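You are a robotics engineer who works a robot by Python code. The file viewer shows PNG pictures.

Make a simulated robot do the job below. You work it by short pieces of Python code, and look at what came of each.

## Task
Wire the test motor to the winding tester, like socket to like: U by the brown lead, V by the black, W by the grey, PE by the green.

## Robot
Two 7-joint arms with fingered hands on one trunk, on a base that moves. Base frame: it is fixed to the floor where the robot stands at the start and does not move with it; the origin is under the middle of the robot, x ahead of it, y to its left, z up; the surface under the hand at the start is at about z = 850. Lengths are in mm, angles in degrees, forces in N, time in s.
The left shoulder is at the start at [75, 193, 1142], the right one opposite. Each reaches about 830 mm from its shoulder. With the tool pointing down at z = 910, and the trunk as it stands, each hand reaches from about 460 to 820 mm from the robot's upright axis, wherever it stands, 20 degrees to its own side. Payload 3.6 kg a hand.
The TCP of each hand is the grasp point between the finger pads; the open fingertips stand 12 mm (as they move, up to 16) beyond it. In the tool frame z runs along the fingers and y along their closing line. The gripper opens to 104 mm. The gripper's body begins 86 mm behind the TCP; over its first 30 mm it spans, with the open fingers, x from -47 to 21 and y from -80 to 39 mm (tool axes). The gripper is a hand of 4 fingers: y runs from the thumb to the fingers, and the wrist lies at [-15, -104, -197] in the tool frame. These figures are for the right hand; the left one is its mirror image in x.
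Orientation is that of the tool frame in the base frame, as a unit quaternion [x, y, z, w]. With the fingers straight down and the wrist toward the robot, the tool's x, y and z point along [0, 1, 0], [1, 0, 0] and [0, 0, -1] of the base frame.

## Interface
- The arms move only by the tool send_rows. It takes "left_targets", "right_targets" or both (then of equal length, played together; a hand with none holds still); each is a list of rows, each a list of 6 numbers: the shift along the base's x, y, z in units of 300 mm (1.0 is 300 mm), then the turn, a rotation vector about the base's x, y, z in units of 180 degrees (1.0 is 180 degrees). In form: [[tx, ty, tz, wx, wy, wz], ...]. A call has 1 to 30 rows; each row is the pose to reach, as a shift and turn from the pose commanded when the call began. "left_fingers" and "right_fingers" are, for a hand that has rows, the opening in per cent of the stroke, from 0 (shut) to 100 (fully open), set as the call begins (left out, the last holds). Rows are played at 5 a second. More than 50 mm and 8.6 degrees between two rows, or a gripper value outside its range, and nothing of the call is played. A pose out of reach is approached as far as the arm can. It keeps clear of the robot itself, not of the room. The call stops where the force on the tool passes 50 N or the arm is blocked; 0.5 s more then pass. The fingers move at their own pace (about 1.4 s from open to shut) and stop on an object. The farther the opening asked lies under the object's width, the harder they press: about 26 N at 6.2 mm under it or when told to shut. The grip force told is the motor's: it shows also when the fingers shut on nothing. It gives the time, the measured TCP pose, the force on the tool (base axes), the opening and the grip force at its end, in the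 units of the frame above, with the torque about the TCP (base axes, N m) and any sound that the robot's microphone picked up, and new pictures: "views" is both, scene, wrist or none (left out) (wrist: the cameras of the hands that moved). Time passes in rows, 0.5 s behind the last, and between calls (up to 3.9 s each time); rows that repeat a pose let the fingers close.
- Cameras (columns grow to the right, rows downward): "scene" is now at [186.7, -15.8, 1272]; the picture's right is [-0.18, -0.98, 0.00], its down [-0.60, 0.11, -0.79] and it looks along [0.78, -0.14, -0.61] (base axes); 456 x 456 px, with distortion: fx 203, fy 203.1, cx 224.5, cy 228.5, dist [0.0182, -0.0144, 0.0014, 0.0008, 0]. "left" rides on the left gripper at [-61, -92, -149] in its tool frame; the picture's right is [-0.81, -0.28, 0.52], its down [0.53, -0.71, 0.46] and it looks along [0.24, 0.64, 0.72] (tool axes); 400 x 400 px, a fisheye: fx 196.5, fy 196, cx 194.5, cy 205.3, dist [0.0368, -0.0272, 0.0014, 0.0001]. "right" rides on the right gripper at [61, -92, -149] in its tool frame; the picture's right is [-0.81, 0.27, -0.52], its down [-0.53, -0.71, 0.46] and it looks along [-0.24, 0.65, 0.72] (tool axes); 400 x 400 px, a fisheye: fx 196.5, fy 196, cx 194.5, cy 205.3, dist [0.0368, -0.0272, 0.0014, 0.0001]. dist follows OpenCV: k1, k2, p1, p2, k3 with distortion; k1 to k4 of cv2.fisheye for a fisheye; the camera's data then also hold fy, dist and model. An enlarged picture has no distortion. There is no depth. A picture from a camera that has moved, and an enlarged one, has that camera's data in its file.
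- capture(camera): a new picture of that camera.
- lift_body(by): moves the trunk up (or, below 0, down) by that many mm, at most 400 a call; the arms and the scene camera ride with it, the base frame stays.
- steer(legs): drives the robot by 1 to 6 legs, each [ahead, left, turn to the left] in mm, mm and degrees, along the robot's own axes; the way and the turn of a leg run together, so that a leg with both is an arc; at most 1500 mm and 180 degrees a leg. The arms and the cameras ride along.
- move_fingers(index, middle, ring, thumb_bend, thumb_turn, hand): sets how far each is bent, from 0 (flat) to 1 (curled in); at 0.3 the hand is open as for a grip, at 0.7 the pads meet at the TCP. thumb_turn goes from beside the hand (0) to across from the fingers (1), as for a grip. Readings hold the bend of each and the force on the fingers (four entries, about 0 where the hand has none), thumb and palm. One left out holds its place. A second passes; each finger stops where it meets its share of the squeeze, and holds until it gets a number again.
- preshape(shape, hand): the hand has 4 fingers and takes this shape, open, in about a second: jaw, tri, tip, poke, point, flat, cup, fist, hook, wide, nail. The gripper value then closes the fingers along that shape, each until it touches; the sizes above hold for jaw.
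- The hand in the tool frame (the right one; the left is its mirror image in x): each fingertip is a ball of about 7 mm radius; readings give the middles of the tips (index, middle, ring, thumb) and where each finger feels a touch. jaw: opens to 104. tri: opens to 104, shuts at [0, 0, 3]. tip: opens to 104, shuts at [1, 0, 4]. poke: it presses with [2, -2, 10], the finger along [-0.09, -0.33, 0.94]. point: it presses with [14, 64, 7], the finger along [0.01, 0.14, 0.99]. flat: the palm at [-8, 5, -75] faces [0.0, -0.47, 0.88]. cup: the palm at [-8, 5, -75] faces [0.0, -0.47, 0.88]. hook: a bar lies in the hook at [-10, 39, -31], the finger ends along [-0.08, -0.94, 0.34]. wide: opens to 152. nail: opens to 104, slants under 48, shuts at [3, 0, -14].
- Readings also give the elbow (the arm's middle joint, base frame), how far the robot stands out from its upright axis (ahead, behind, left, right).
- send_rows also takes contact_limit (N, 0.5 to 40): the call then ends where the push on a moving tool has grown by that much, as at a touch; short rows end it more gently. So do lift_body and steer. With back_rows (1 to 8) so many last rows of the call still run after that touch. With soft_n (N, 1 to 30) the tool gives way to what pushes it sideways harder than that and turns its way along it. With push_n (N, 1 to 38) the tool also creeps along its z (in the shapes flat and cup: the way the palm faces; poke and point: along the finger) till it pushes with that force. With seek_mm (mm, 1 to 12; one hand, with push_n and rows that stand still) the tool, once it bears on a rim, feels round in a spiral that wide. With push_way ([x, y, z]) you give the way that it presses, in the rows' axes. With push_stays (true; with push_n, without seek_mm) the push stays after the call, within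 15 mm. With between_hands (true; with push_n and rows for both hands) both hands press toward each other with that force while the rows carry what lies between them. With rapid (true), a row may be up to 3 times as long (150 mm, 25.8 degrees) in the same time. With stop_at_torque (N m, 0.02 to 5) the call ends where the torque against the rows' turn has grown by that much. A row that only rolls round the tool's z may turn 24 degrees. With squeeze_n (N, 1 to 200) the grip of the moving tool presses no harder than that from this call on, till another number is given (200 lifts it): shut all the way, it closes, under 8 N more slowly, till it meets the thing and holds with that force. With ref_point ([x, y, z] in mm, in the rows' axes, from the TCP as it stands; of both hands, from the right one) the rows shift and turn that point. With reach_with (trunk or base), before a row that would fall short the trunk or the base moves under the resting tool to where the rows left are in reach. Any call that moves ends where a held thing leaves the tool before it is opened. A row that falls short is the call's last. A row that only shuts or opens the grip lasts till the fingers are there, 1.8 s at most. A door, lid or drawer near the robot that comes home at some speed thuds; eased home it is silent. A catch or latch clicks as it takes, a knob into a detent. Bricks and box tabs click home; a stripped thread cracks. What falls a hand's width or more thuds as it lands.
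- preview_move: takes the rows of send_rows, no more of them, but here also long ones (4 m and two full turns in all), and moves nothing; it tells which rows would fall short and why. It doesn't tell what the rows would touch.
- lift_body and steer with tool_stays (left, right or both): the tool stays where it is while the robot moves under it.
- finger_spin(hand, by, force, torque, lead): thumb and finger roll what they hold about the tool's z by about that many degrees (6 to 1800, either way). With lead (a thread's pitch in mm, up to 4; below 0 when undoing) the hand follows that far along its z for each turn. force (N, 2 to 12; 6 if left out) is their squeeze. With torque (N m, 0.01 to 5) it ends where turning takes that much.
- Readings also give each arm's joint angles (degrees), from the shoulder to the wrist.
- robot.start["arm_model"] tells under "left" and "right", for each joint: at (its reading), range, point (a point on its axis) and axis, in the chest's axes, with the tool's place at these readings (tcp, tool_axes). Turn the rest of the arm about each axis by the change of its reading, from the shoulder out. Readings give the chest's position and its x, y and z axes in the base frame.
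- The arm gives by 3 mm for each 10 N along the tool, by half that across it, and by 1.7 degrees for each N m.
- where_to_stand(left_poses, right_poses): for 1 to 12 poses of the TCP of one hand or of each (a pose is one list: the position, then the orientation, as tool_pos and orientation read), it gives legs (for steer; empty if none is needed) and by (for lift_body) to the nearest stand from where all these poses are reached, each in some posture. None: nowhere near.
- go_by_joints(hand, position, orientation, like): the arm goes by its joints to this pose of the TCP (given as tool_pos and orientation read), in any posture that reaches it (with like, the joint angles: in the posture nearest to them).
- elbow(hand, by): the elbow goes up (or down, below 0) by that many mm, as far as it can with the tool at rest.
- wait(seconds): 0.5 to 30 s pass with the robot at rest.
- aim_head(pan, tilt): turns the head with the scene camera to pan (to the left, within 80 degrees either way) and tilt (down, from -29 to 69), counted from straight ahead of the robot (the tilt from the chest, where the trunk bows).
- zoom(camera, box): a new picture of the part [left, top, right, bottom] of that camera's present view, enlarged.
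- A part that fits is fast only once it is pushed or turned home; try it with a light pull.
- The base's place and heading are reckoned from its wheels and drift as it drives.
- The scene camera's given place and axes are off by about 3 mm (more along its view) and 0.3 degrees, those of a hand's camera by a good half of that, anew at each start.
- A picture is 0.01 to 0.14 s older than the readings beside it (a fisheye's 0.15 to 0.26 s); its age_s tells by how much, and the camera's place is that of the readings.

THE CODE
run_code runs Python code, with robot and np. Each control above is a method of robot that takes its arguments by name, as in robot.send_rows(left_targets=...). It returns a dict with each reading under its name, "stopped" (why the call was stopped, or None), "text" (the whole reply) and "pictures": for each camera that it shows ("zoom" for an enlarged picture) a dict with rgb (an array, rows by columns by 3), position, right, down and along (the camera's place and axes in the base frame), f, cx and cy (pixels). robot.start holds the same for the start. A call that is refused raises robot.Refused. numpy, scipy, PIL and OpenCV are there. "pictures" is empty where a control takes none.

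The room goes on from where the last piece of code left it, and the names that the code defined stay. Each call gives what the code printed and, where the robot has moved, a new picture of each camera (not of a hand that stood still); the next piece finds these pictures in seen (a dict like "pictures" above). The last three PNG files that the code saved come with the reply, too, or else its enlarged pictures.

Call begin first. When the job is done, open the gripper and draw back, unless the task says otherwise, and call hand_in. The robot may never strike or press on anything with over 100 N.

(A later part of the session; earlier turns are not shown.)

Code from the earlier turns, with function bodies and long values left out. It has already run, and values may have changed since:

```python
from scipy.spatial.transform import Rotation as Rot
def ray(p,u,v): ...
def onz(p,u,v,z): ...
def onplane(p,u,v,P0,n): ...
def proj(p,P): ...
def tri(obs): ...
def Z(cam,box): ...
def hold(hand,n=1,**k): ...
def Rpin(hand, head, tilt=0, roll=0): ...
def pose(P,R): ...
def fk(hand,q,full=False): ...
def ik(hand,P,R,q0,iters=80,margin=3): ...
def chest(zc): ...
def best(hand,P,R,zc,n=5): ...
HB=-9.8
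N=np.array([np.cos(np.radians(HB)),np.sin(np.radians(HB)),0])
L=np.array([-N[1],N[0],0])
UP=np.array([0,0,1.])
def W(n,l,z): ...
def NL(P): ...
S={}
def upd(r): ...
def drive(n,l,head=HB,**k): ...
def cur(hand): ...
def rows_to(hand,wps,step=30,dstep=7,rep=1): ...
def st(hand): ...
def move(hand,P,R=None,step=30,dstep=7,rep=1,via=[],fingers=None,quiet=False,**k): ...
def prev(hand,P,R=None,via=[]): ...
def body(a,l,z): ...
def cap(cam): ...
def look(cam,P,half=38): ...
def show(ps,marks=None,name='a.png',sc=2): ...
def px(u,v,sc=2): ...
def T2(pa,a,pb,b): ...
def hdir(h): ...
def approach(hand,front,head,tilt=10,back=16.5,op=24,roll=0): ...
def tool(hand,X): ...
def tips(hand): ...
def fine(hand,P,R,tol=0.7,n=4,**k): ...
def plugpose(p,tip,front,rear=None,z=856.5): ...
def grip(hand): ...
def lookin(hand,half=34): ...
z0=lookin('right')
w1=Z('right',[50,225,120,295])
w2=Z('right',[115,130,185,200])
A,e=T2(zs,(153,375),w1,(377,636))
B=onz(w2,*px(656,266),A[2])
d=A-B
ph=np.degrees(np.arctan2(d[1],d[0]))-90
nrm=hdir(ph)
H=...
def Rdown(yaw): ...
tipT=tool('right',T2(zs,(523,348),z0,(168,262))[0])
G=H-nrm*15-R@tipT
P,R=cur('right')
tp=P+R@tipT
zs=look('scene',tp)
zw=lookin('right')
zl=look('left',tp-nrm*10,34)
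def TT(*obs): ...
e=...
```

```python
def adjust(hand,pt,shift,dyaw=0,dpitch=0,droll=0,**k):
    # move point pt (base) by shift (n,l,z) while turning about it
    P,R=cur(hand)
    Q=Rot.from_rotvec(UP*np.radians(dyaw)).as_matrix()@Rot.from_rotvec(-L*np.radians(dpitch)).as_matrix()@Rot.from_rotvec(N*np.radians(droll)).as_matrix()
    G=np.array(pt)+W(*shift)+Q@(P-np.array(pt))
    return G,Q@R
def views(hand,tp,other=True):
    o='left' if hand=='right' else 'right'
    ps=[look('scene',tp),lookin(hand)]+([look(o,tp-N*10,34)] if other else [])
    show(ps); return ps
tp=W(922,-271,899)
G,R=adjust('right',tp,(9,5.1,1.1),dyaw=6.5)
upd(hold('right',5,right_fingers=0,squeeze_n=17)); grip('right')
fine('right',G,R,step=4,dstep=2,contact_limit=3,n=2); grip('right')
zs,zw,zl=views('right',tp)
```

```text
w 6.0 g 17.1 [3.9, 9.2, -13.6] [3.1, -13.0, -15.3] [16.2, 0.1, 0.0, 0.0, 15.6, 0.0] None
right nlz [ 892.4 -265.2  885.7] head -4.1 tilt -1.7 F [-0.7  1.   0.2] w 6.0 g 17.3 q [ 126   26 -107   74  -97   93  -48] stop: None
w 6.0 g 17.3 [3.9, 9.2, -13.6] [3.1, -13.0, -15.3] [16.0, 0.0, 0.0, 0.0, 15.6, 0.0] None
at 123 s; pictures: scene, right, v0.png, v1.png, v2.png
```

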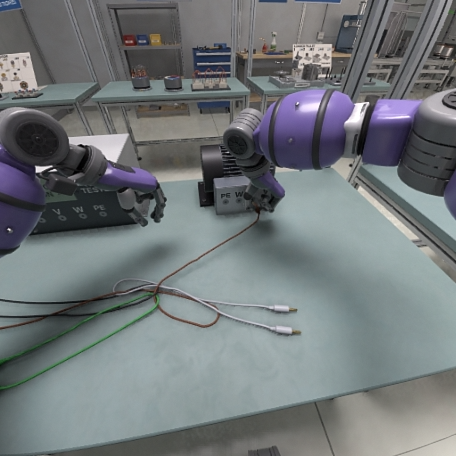

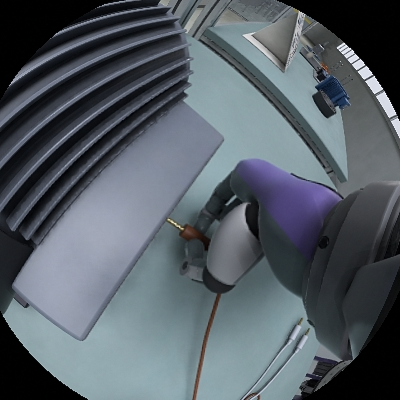

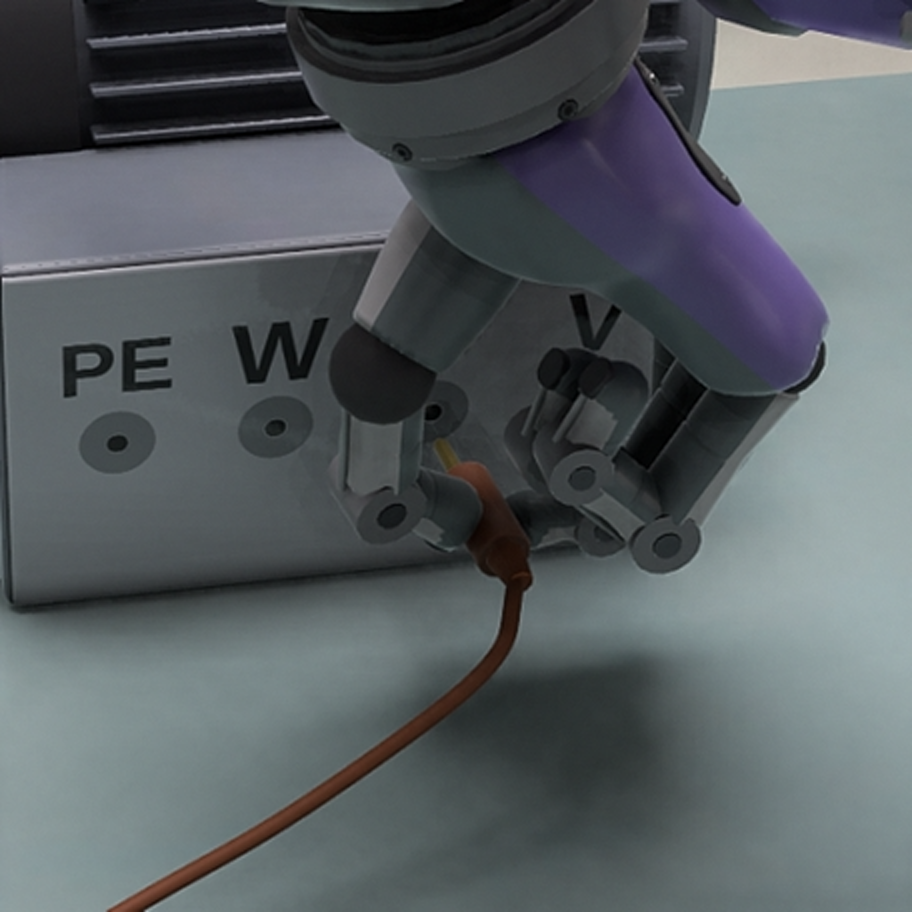

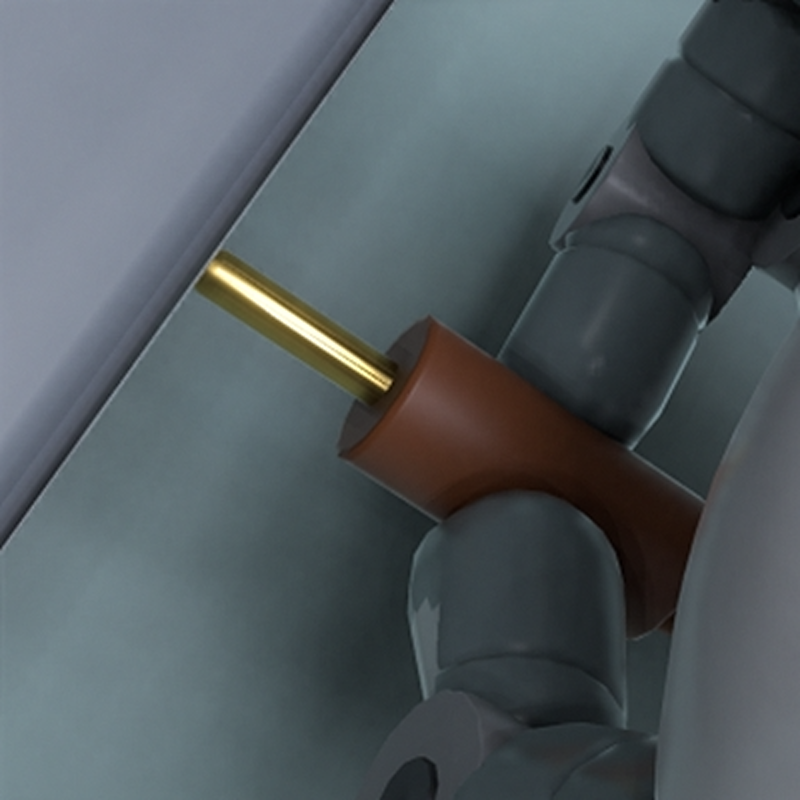

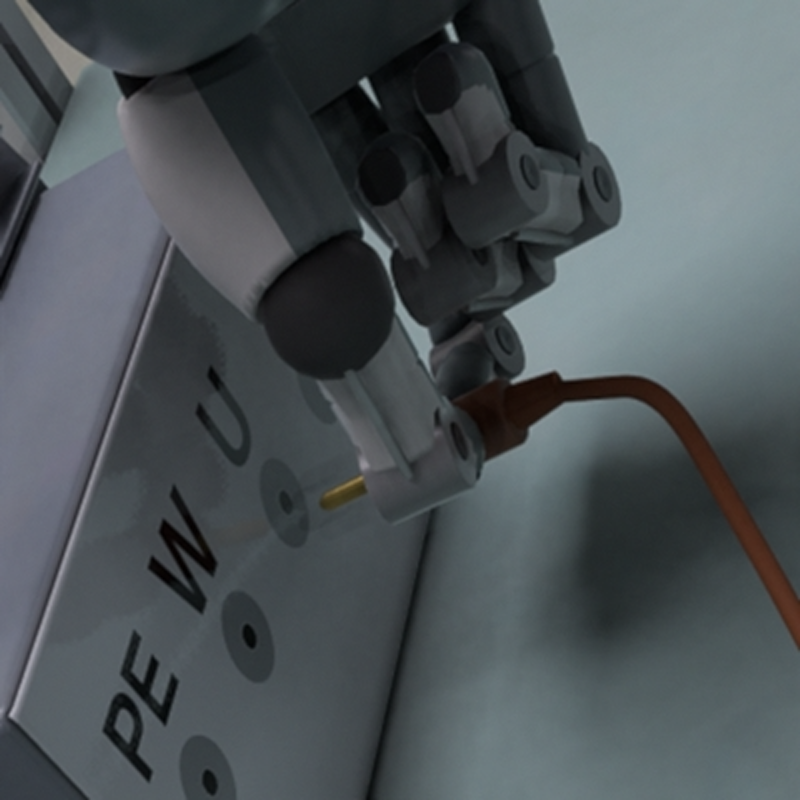

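```python
def rel(pa,pb,hole,tip,relf):
    Hh,e1=TT((pa,hole[0]),(pb,hole[1])); T,e2=TT((pa,tip[0]),(pb,tip[1])); E,e3=TT((pa,relf[0]),(pb,relf[1]))
    d=NL(T-E); yaw=np.degrees(np.arctan2(d[1],d[0])); pit=np.degrees(np.arcsin(d[2]/np.linalg.norm(d)))
    print('hole',NL(Hh),'hole-tip',NL(Hh-T),'yaw %.1f pitch %.1f len %.1f'%(yaw,pit,np.linalg.norm(d)),e1,e2,e3)
    return NL(Hh-T),yaw,pit
d,yaw,pit=rel(zs,zl,[(434,411),(286,502)],[(438,440),(322,504)],[(521,578),(558,388)])
def tippt(hand):
    P,R=cur(hand); return P+R@np.array([35 if hand=='right' else -35,-2,-15])
G,R=adjust('right',tippt('right'),(d[0]-3.5,d[1],d[2]),dyaw=-yaw,dpitch=-pit)
fine('right',G,R,step=4,dstep=2,contact_limit=3,n=3); grip('right')
zs,zw,zl=views('right',tp)
```

```text
hole [ 940.6 -269.5  898. ] hole-tip [ 7.4 -0.7  3.1] yaw 4.4 pitch -1.9 len 55.4 [1.3, 1.3] [1.2, 1.2] [1.1, 1.1]
right nlz [ 896.5 -262.5  886.8] head -8.2 tilt -0.0 F [ 0.7  0.2 -0.6] w 6.4 g 16.7 q [ 126   26 -107   74  -97   94  -44] stop: None
w 6.4 g 16.7 [3.9, 9.2, -13.6] [3.7, -13.5, -14.7] [15.7, 0.0, 0.0, 0.0, 15.5, 0.0] None
at 126 s; pictures: scene, right, v0.png, v1.png, v2.png
```

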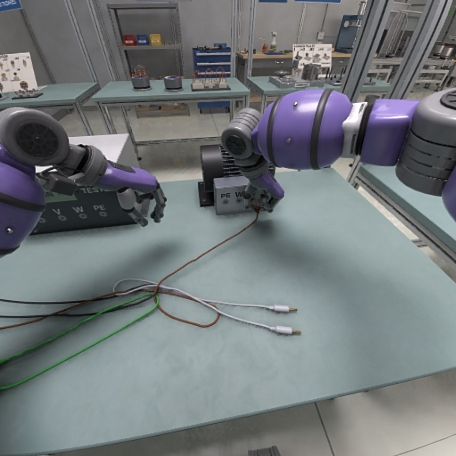

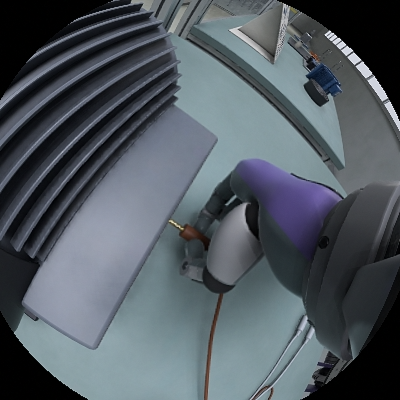

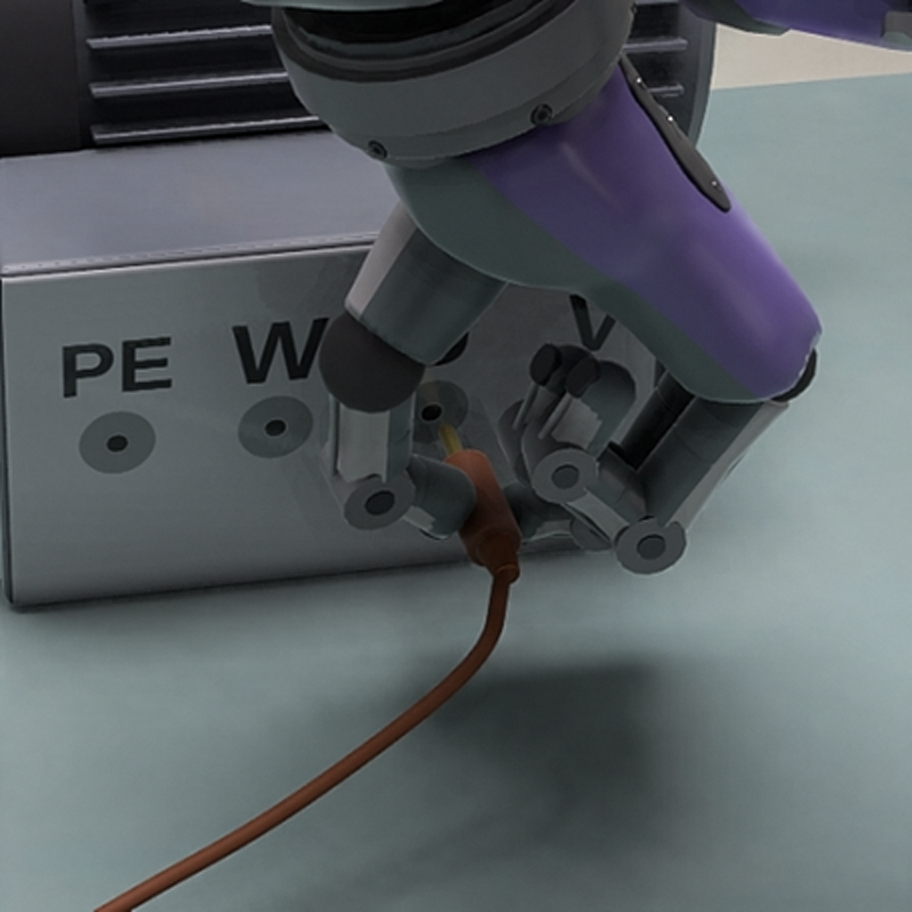

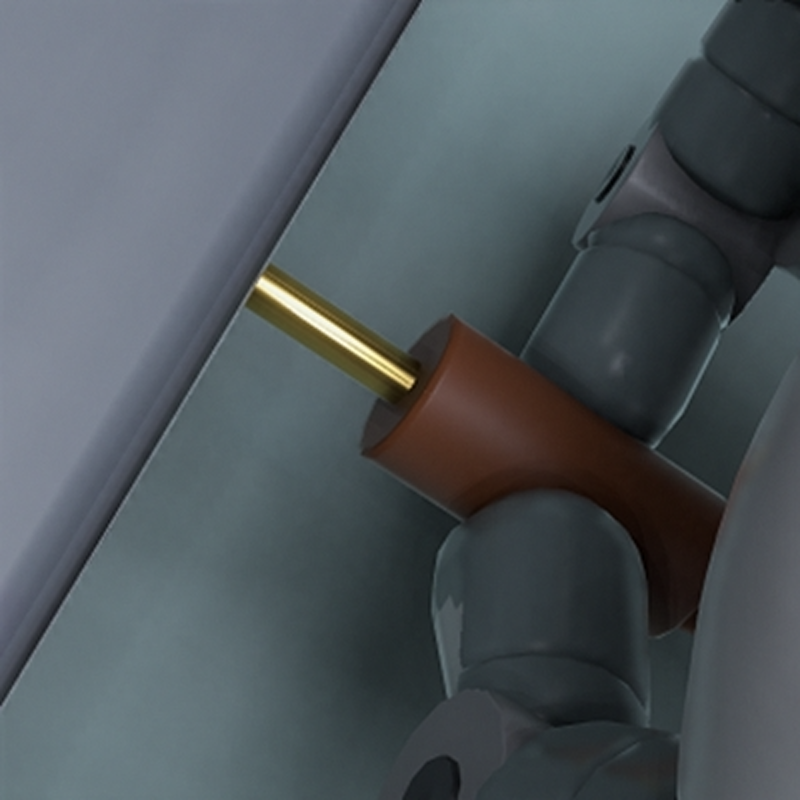

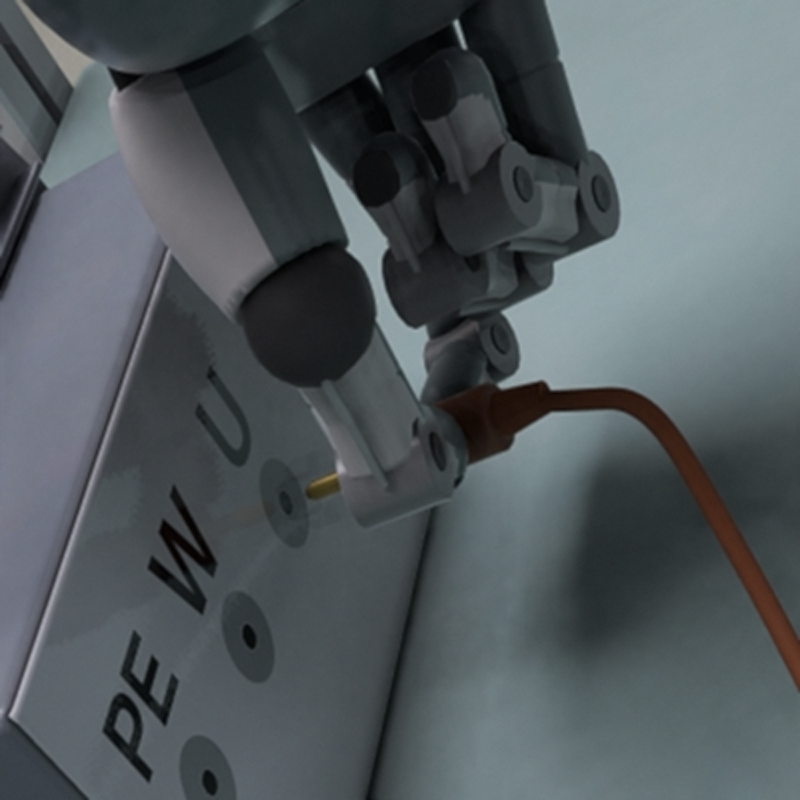

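```python
d,yaw,pit=rel(zs,zl,[(432,412),(286,502)],[(443,426),(307,493)],[(508,569),(546,396)])
P,R=cur('right'); Pstart=P.copy()
move('right',P+W(d[0]+7,d[1],d[2]),None,via=[(P+W(1.5,d[1],d[2]),None)],step=1.2,contact_limit=4); grip('right'); print(S['text'][:200])
print('advance',NL(cur('right')[0]-Pstart))
zs,zw,zl=views('right',tp)
```

```text
hole [ 940.1 -268.8  898.3] hole-tip [4.4 1.7 1. ] yaw -0.2 pitch -0.7 len 55.8 [1.1, 1.1] [1.0, 1.0] [1.3, 1.3]
right nlz [ 905.5 -260.6  888.9] head -8.3 tilt -0.0 F [-2.  -1.9 -1.2] w 6.5 g 16.6 q [ 125   24 -107   70  -97   94  -46] stop: None
w 6.5 g 16.6 [3.9, 9.2, -13.6] [3.1, -12.8, -14.3] [16.5, 0.1, 0.0, 0.0, 14.9, 0.1] None
clock: 128.9
left_tool_pos: [826.3, -143.8, 951.4]
left_orientation: [0.984, 0.176, -0.001, -0.001]
left_ft_force: [-0.6, -0.5, 0.7]
left_ft_torque: [0.01, -0.03, 0.02]
left_width: 9.4
left_gripper_fo
advance [9.  2.  2.1]
at 129 s; pictures: scene, right, v0.png, v1.png, v2.png
```

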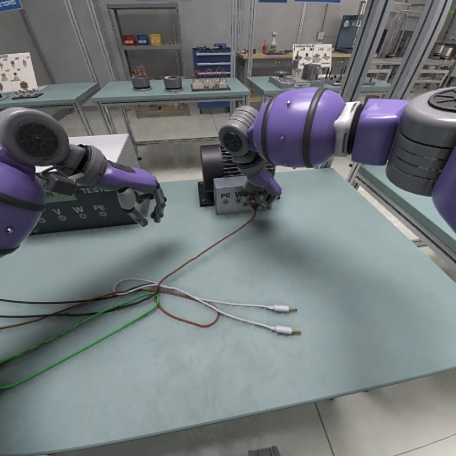

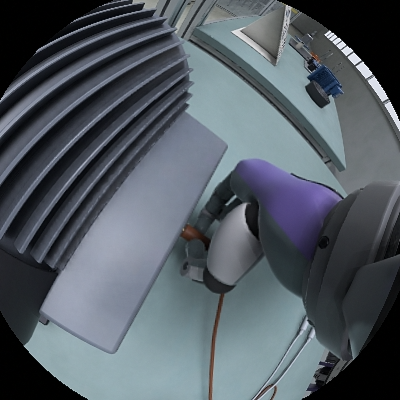

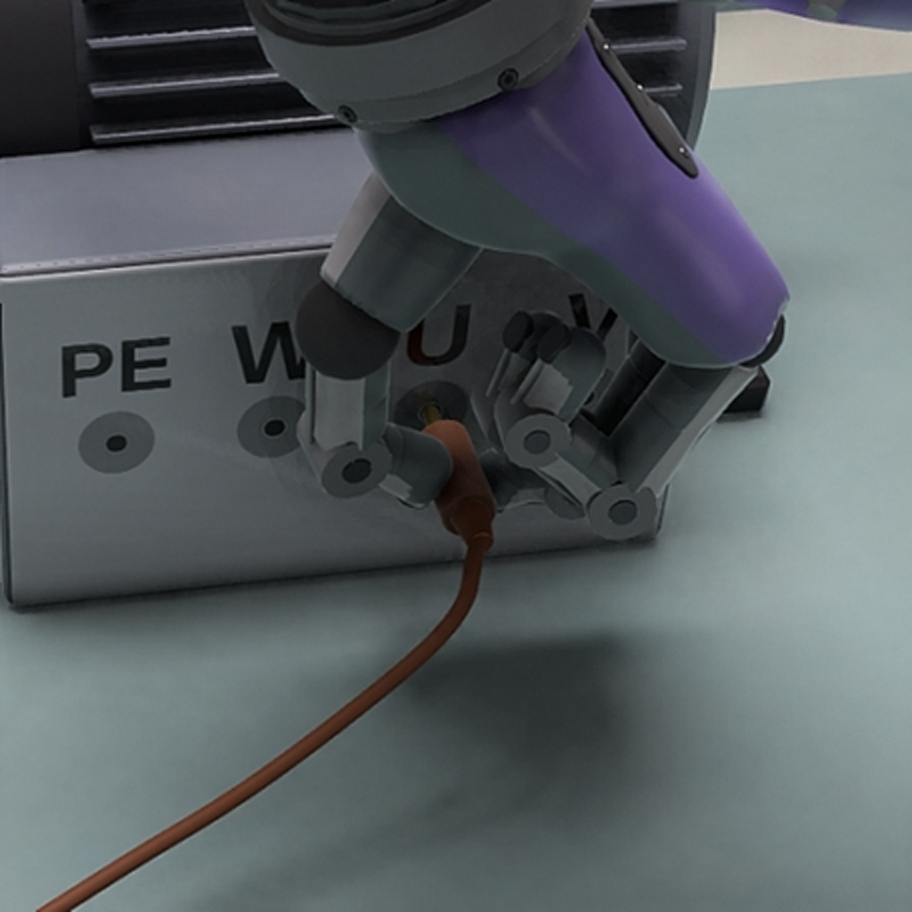

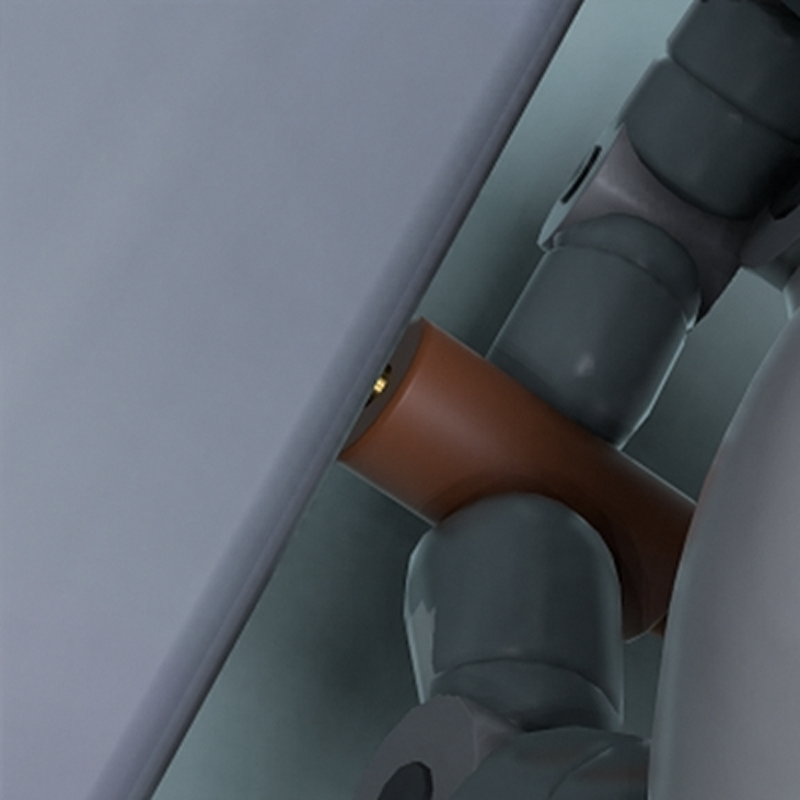

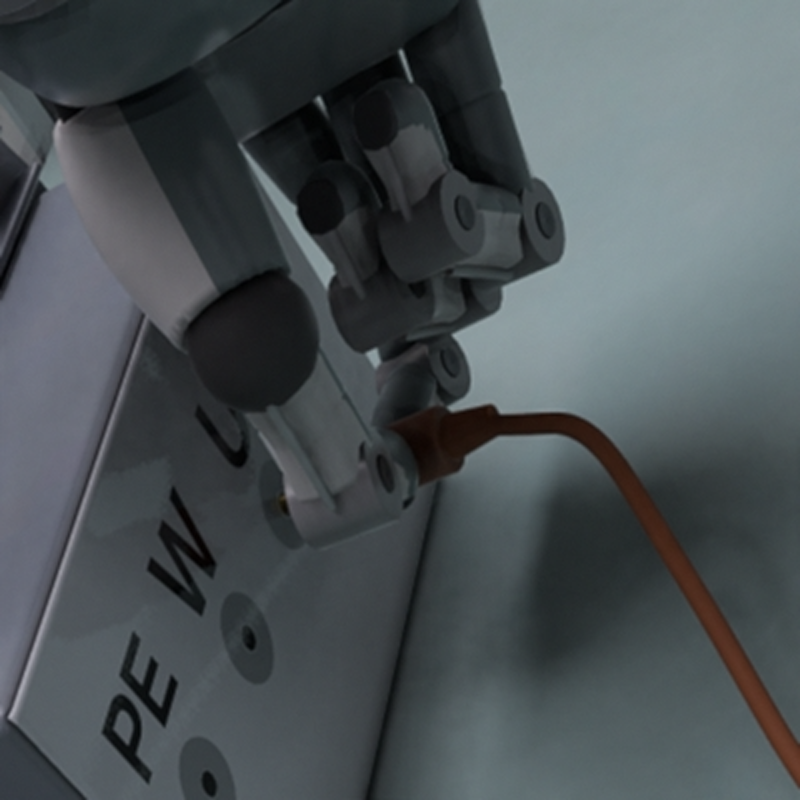

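```python
KEYS=set(robot.start.keys())
def extra():
    ls=[l for l in S['text'].split('\n') if l.split(':')[0] not in KEYS]
    if ls: print('EXTRA',ls)
P,R=cur('right')
move('right',P+W(8,-0.6,-0.5),None,step=1,contact_limit=12,rep=2); grip('right'); extra(); print('advance',NL(cur('right')[0]-Pstart))
P,R=cur('right')
if not S['stopped']:
    move('right',P+W(8,0,0),None,step=1,contact_limit=10,rep=2); grip('right'); extra(); print('advance',NL(cur('right')[0]-Pstart))
zs,zw,zl=views('right',tp)
```

```text
right nlz [ 912.8 -260.6  887.2] head -8.3 tilt 0.1 F [-6.3 -1.1 -0.3] w 6.5 g 16.9 q [ 125   23 -107   67  -97   94  -47] stop: None
w 6.5 g 16.9 [3.9, 9.2, -13.6] [2.0, -13.1, -14.2] [16.6, 0.1, 0.0, 0.1, 14.6, 0.0] None
EXTRA ['left_mean force: [0.06, -0.17, -0.2]', 'right_mean force: [-6.4, -0.18, -0.44]', 'right_touch: [[2.8, 5.1, -13.4], -, -, [2.1, -8.4, -14.0]]', "right joints allow a turn about the tool's z of: [30.0, -100.0]"]
advance [16.3  1.9  0.4]
right nlz [ 919.9 -260.8  887.1] head -9.1 tilt 0.3 F [-14.1  -3.7  -0.3] w 6.5 g 17.1 q [ 124   22 -106   64  -97   93  -48] stop: None
w 6.5 g 17.1 [3.9, 9.2, -13.6] [0.9, -11.8, -14.8] [23.1, 0.0, 0.0, 0.0, 14.2, 0.1] None
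EXTRA ['left_mean force: [-0.12, -0.41, 0.0]', 'right_mean force: [-13.92, -0.56, -0.12]', 'right_touch: [[2.7, 4.6, -11.9], -, -, [0.5, -7.7, -13.8]]', "right joints allow a turn about the tool's z of: [30.0, -100.0]"]
advance [23.5  1.7  0.3]
at 134 s; pictures: scene, right, v0.png, v1.png, v2.png
```

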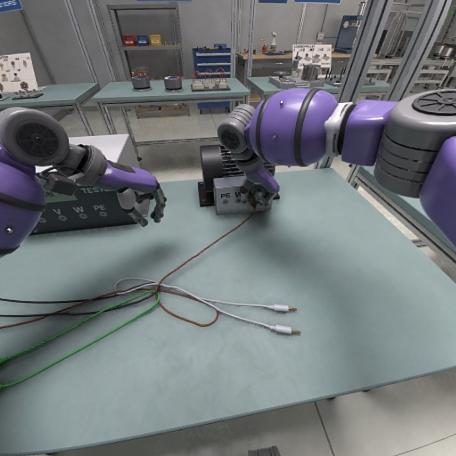

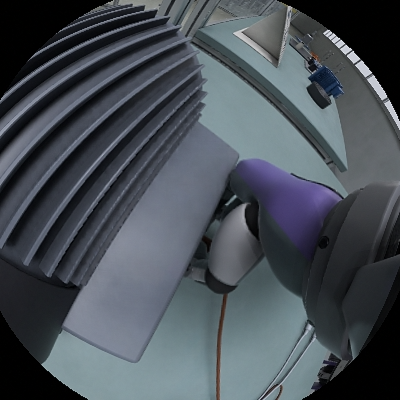

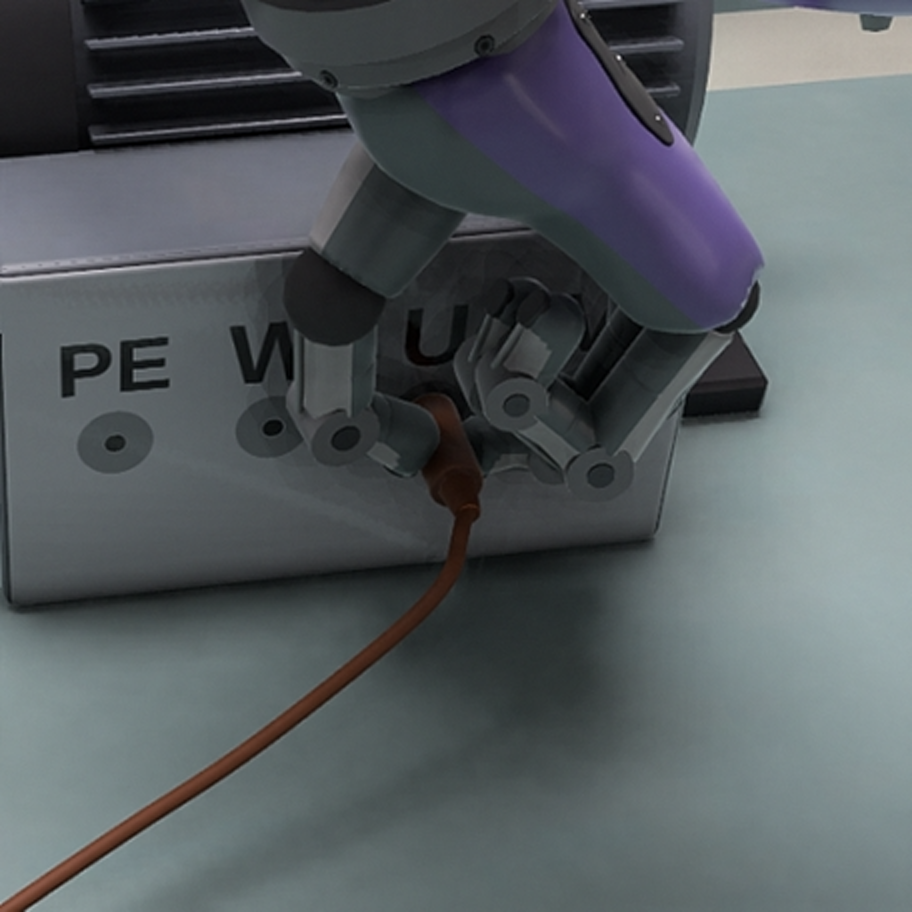

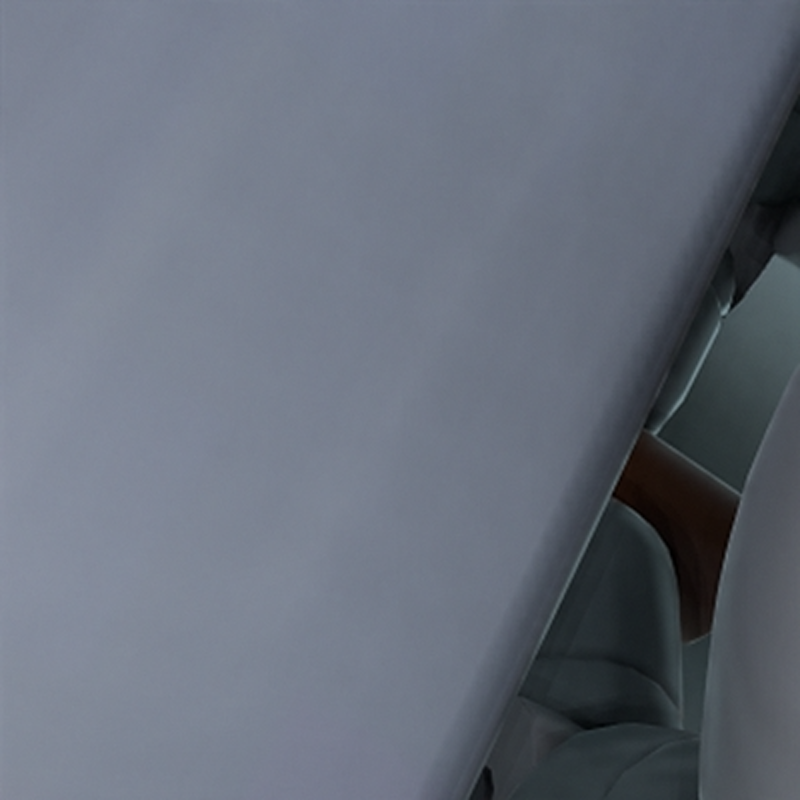

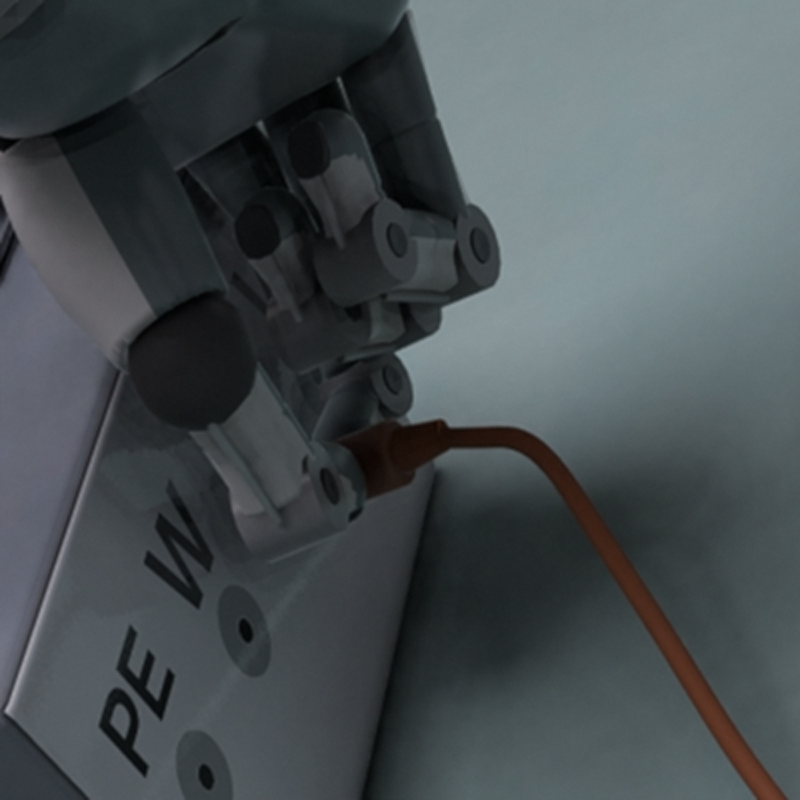

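```python
E,e=TT((zs,(467,511)),(zl,(444,432))); Wh,e2=TT((zs,(273,428)),(zl,(245,630))); print(NL(E),NL(Wh),NL(Wh-E),e,e2)
P,R=cur('right'); move('right',P-N*2.2,None,step=1,rep=2); extra()
upd(hold('right',6,right_fingers=24)); grip('right'); st('right')
zs,zw,zl=views('right',tp)
```

```text
[ 900.  -266.9  899.2] [ 940.1 -229.4  898.5] [40.1 37.5 -0.7] [1.2, 1.2] [1.0, 1.0]
right nlz [ 919.4 -261.   887. ] head -8.8 tilt 0.3 F [-9.3 -1.1 -0.2] w 6.5 g 16.8 q [ 125   22 -106   65  -97   93  -48] stop: None
EXTRA ['left_mean force: [0.28, 0.11, 0.05]', 'right_mean force: [-9.3, -0.09, -0.4]', 'right_touch: [[3.1, 4.5, -12.2], -, -, [1.3, -8.3, -14.6]]', "right joints allow a turn about the tool's z of: [30.0, -100.0]", 'heard: snap']
w 26.0 g 0.1 [1.6, 20.2, -13.4] [1.6, -19.7, -14.7] [0.3, 0.1, 0.0, 0.0, 0.0, 0.0] None
right nlz [ 918.  -261.7  889.2] head -9.0 tilt 0.8 F [0.1 0.3 0.7] w 26.0 g 0.1 q [ 125   22 -106   66  -97   93  -47] stop: None
at 138 s; pictures: scene, right, v0.png, v1.png, v2.png
```

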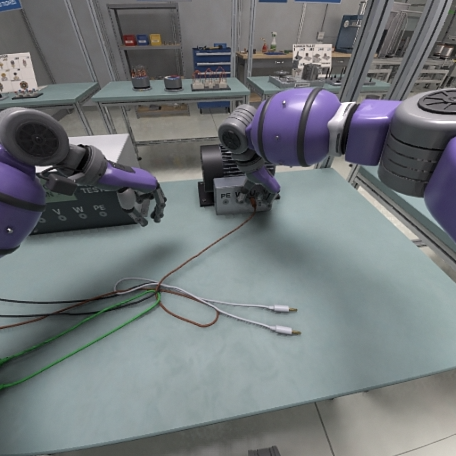

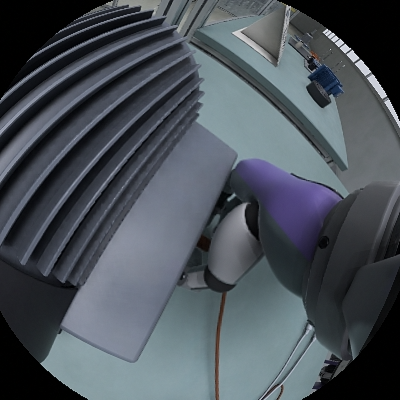

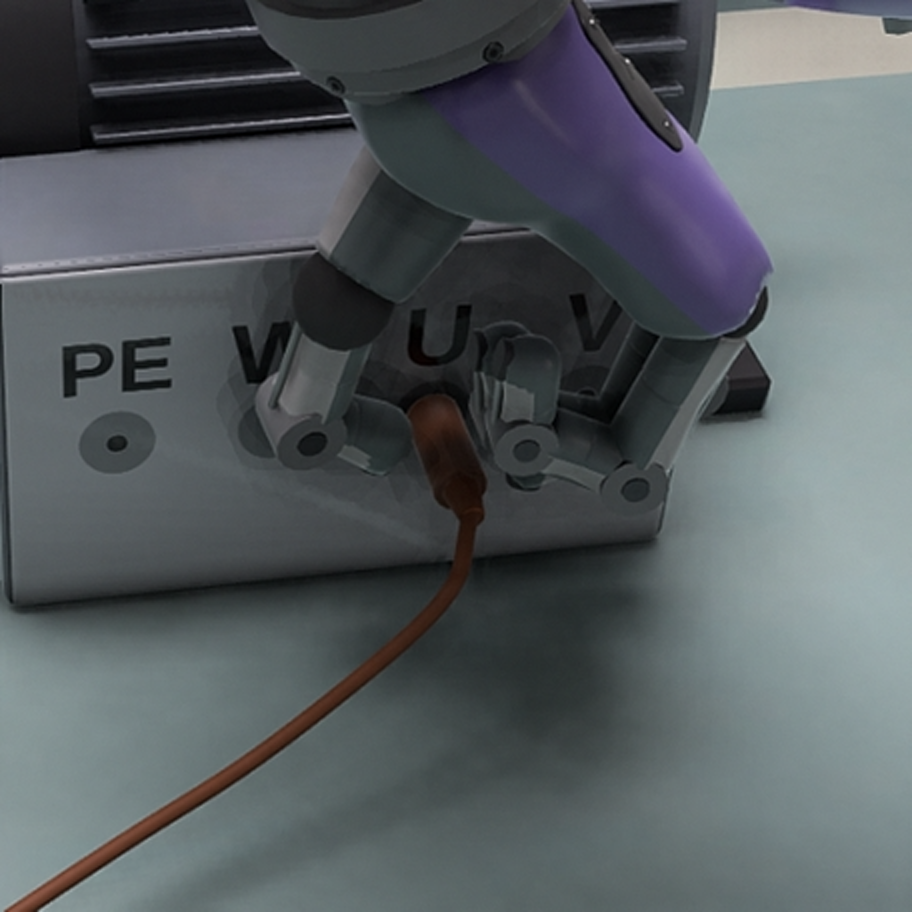

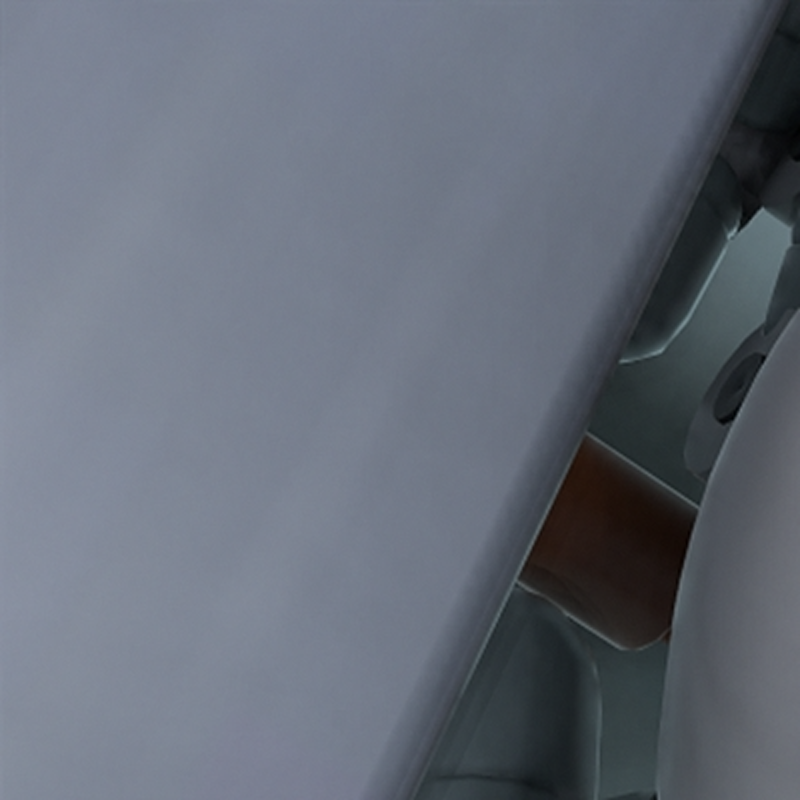

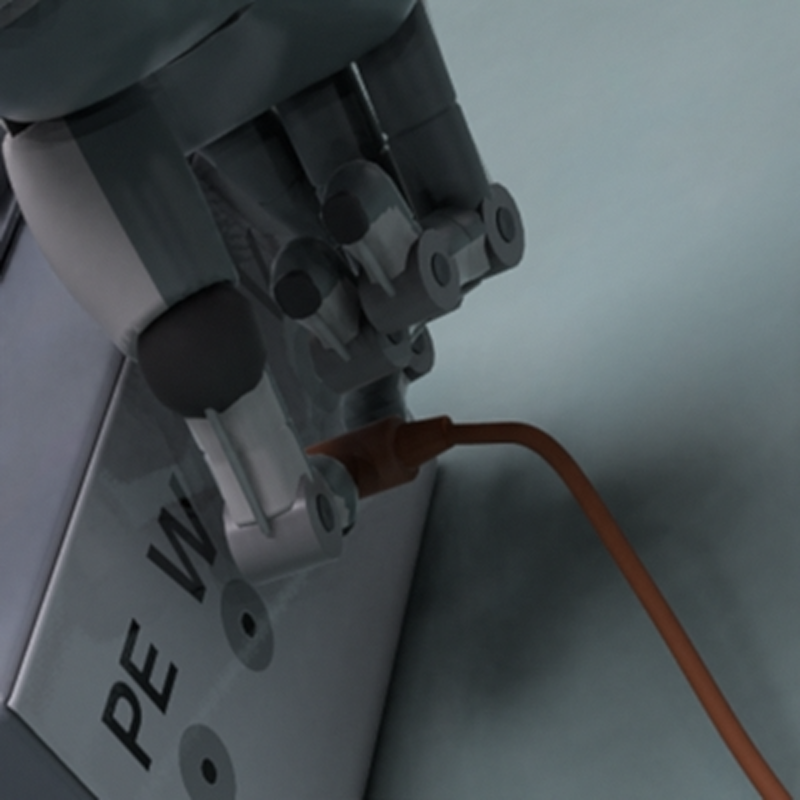

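```python
Pin,Rin=cur('right')
move('right',Pin+W(-45,0,45),None,via=[(Pin+W(-6,0,0),None),(Pin+W(-8,-3,25),None)],step=6,contact_limit=4); extra()
zs=look('scene',tp); zl=look('left',tp,34); zw=look('right',W(920,-267,899),34); show([zs,zw,zl])
```

```text
right nlz [ 877.4 -260.6  930.2] head -8.6 tilt -0.1 F [ 0.9 -0.6 -0.3] w 25.8 g 0.1 q [ 130   29 -104   81  -94   99  -41] stop: None
SHORT by 6.0 clock: 141.5
left_tool_pos: [827.5, -143.3, 951.7]
left_orientation: [0.984, 0.176, -0.001, -0.001]
left_ft_force: [0.6, -0.8, -0.9]
left_ft_torque: [-0.01, -0.02, 0.01]
left_width: 9.4
left_gripper_force: 0.1
left_shape: tri
left_bend: [0.66, 0.66, 0.95, 0.67, 1.0]
left_finger forces: [0.0, 0.0, 0.
EXTRA ["right joints allow a turn about the tool's z of: [70.0, -120.0]"]
at 142 s; pictures: scene, right, v0.png, v1.png, v2.png
```

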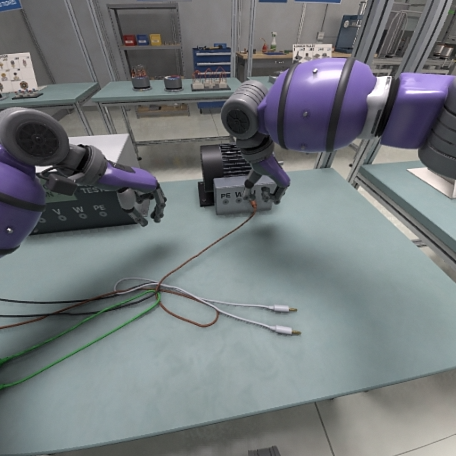

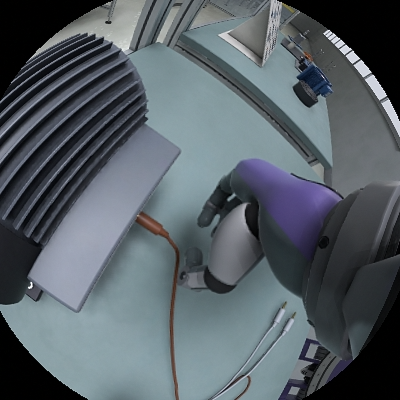

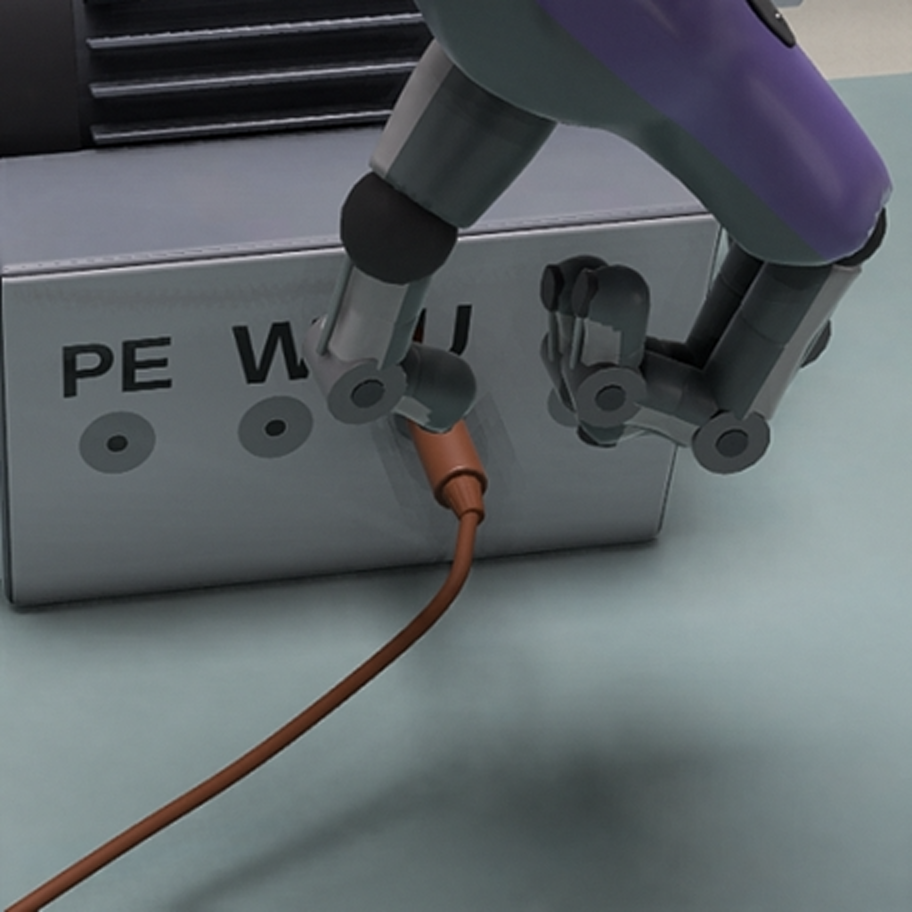

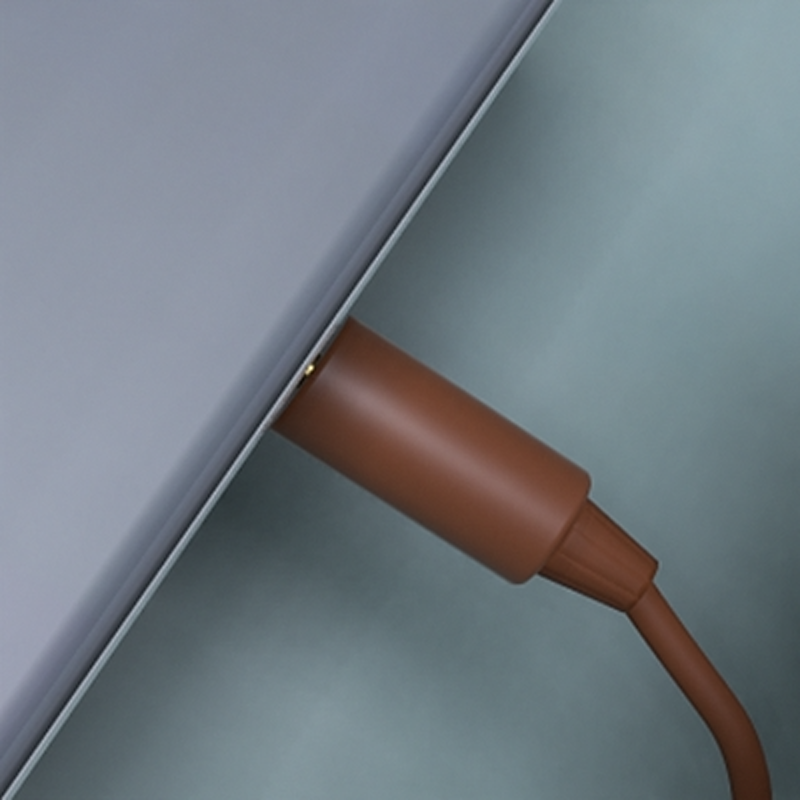

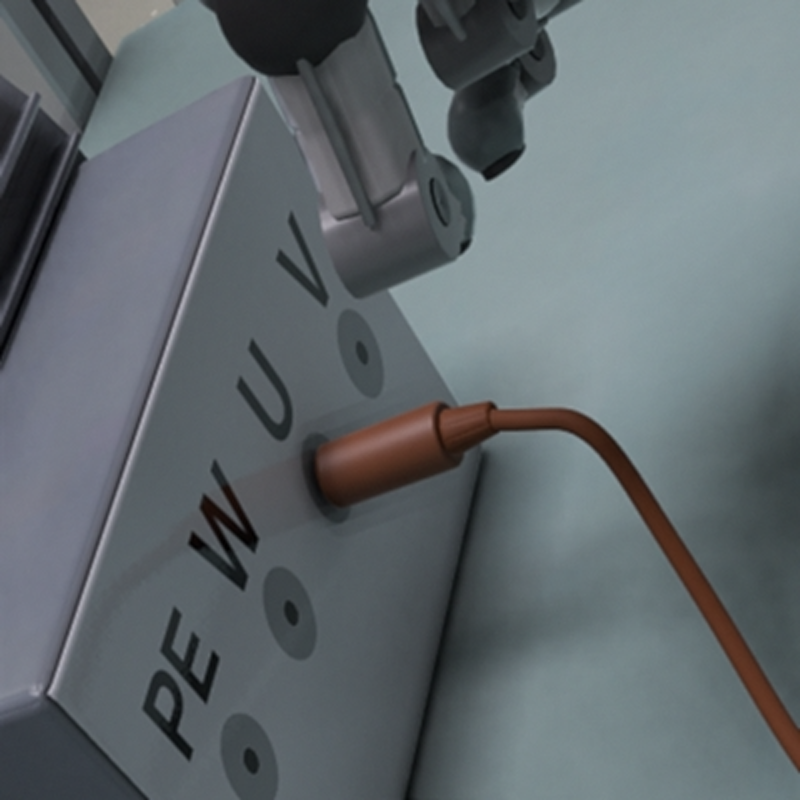

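```python
def pinchT(hand): return np.array([2.5 if hand=='right' else -2.5,-1,-14.5])
def at_pinch(hand,X,R): return np.array(X)-R@pinchT(hand)
Xp=Pin+Rin@pinchT('right')-UP*1.2; print(NL(Xp))
R=Rpin('right',HB+0.5,10,15); G=at_pinch('right',Xp-N*8,R)
move('right',G+W(0,-4,22),R,step=8,contact_limit=4)
fine('right',G,R,step=5,contact_limit=3)
upd(hold('right',8,right_fingers=0,squeeze_n=17)); grip('right'); st('right'); extra()
zs,zw,zl=views('right',tp)
```

```text
[ 920.4 -264.3  902.3]
right nlz [ 910.2 -266.   911.9] head -11.8 tilt 9.7 F [-0.3  0.5 -0.2] w 25.8 g 0.1 q [ 128   30 -106   81 -102   92  -34] stop: None
right nlz [ 912.6 -261.3  887.5] head -11.8 tilt 9.6 F [-0.2 -0.  -0.4] w 25.8 g 0.1 q [ 125   28 -106   79 -104   90  -34] stop: None
w 5.6 g 16.8 [5.4, 8.5, -12.4] [2.4, -12.6, -16.0] [16.2, 0.0, 0.0, 0.0, 16.2, 0.0] None
right nlz [ 912.3 -261.1  887.3] head -11.9 tilt 9.6 F [ 0.9 -0.1 -0.7] w 5.6 g 16.8 q [ 125   28 -106   80 -104   90  -34] stop: None
EXTRA ['left_mean force: [-0.08, 0.11, 0.07]', 'right_mean force: [-0.61, -0.36, 0.07]', 'right_touch: [[5.4, 3.8, -11.9], -, -, [1.8, -8.2, -13.1]]', "right joints allow a turn about the tool's z of: [70.0, -170.0]"]
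at 148 s; pictures: scene, right, v0.png, v1.png, v2.png
```

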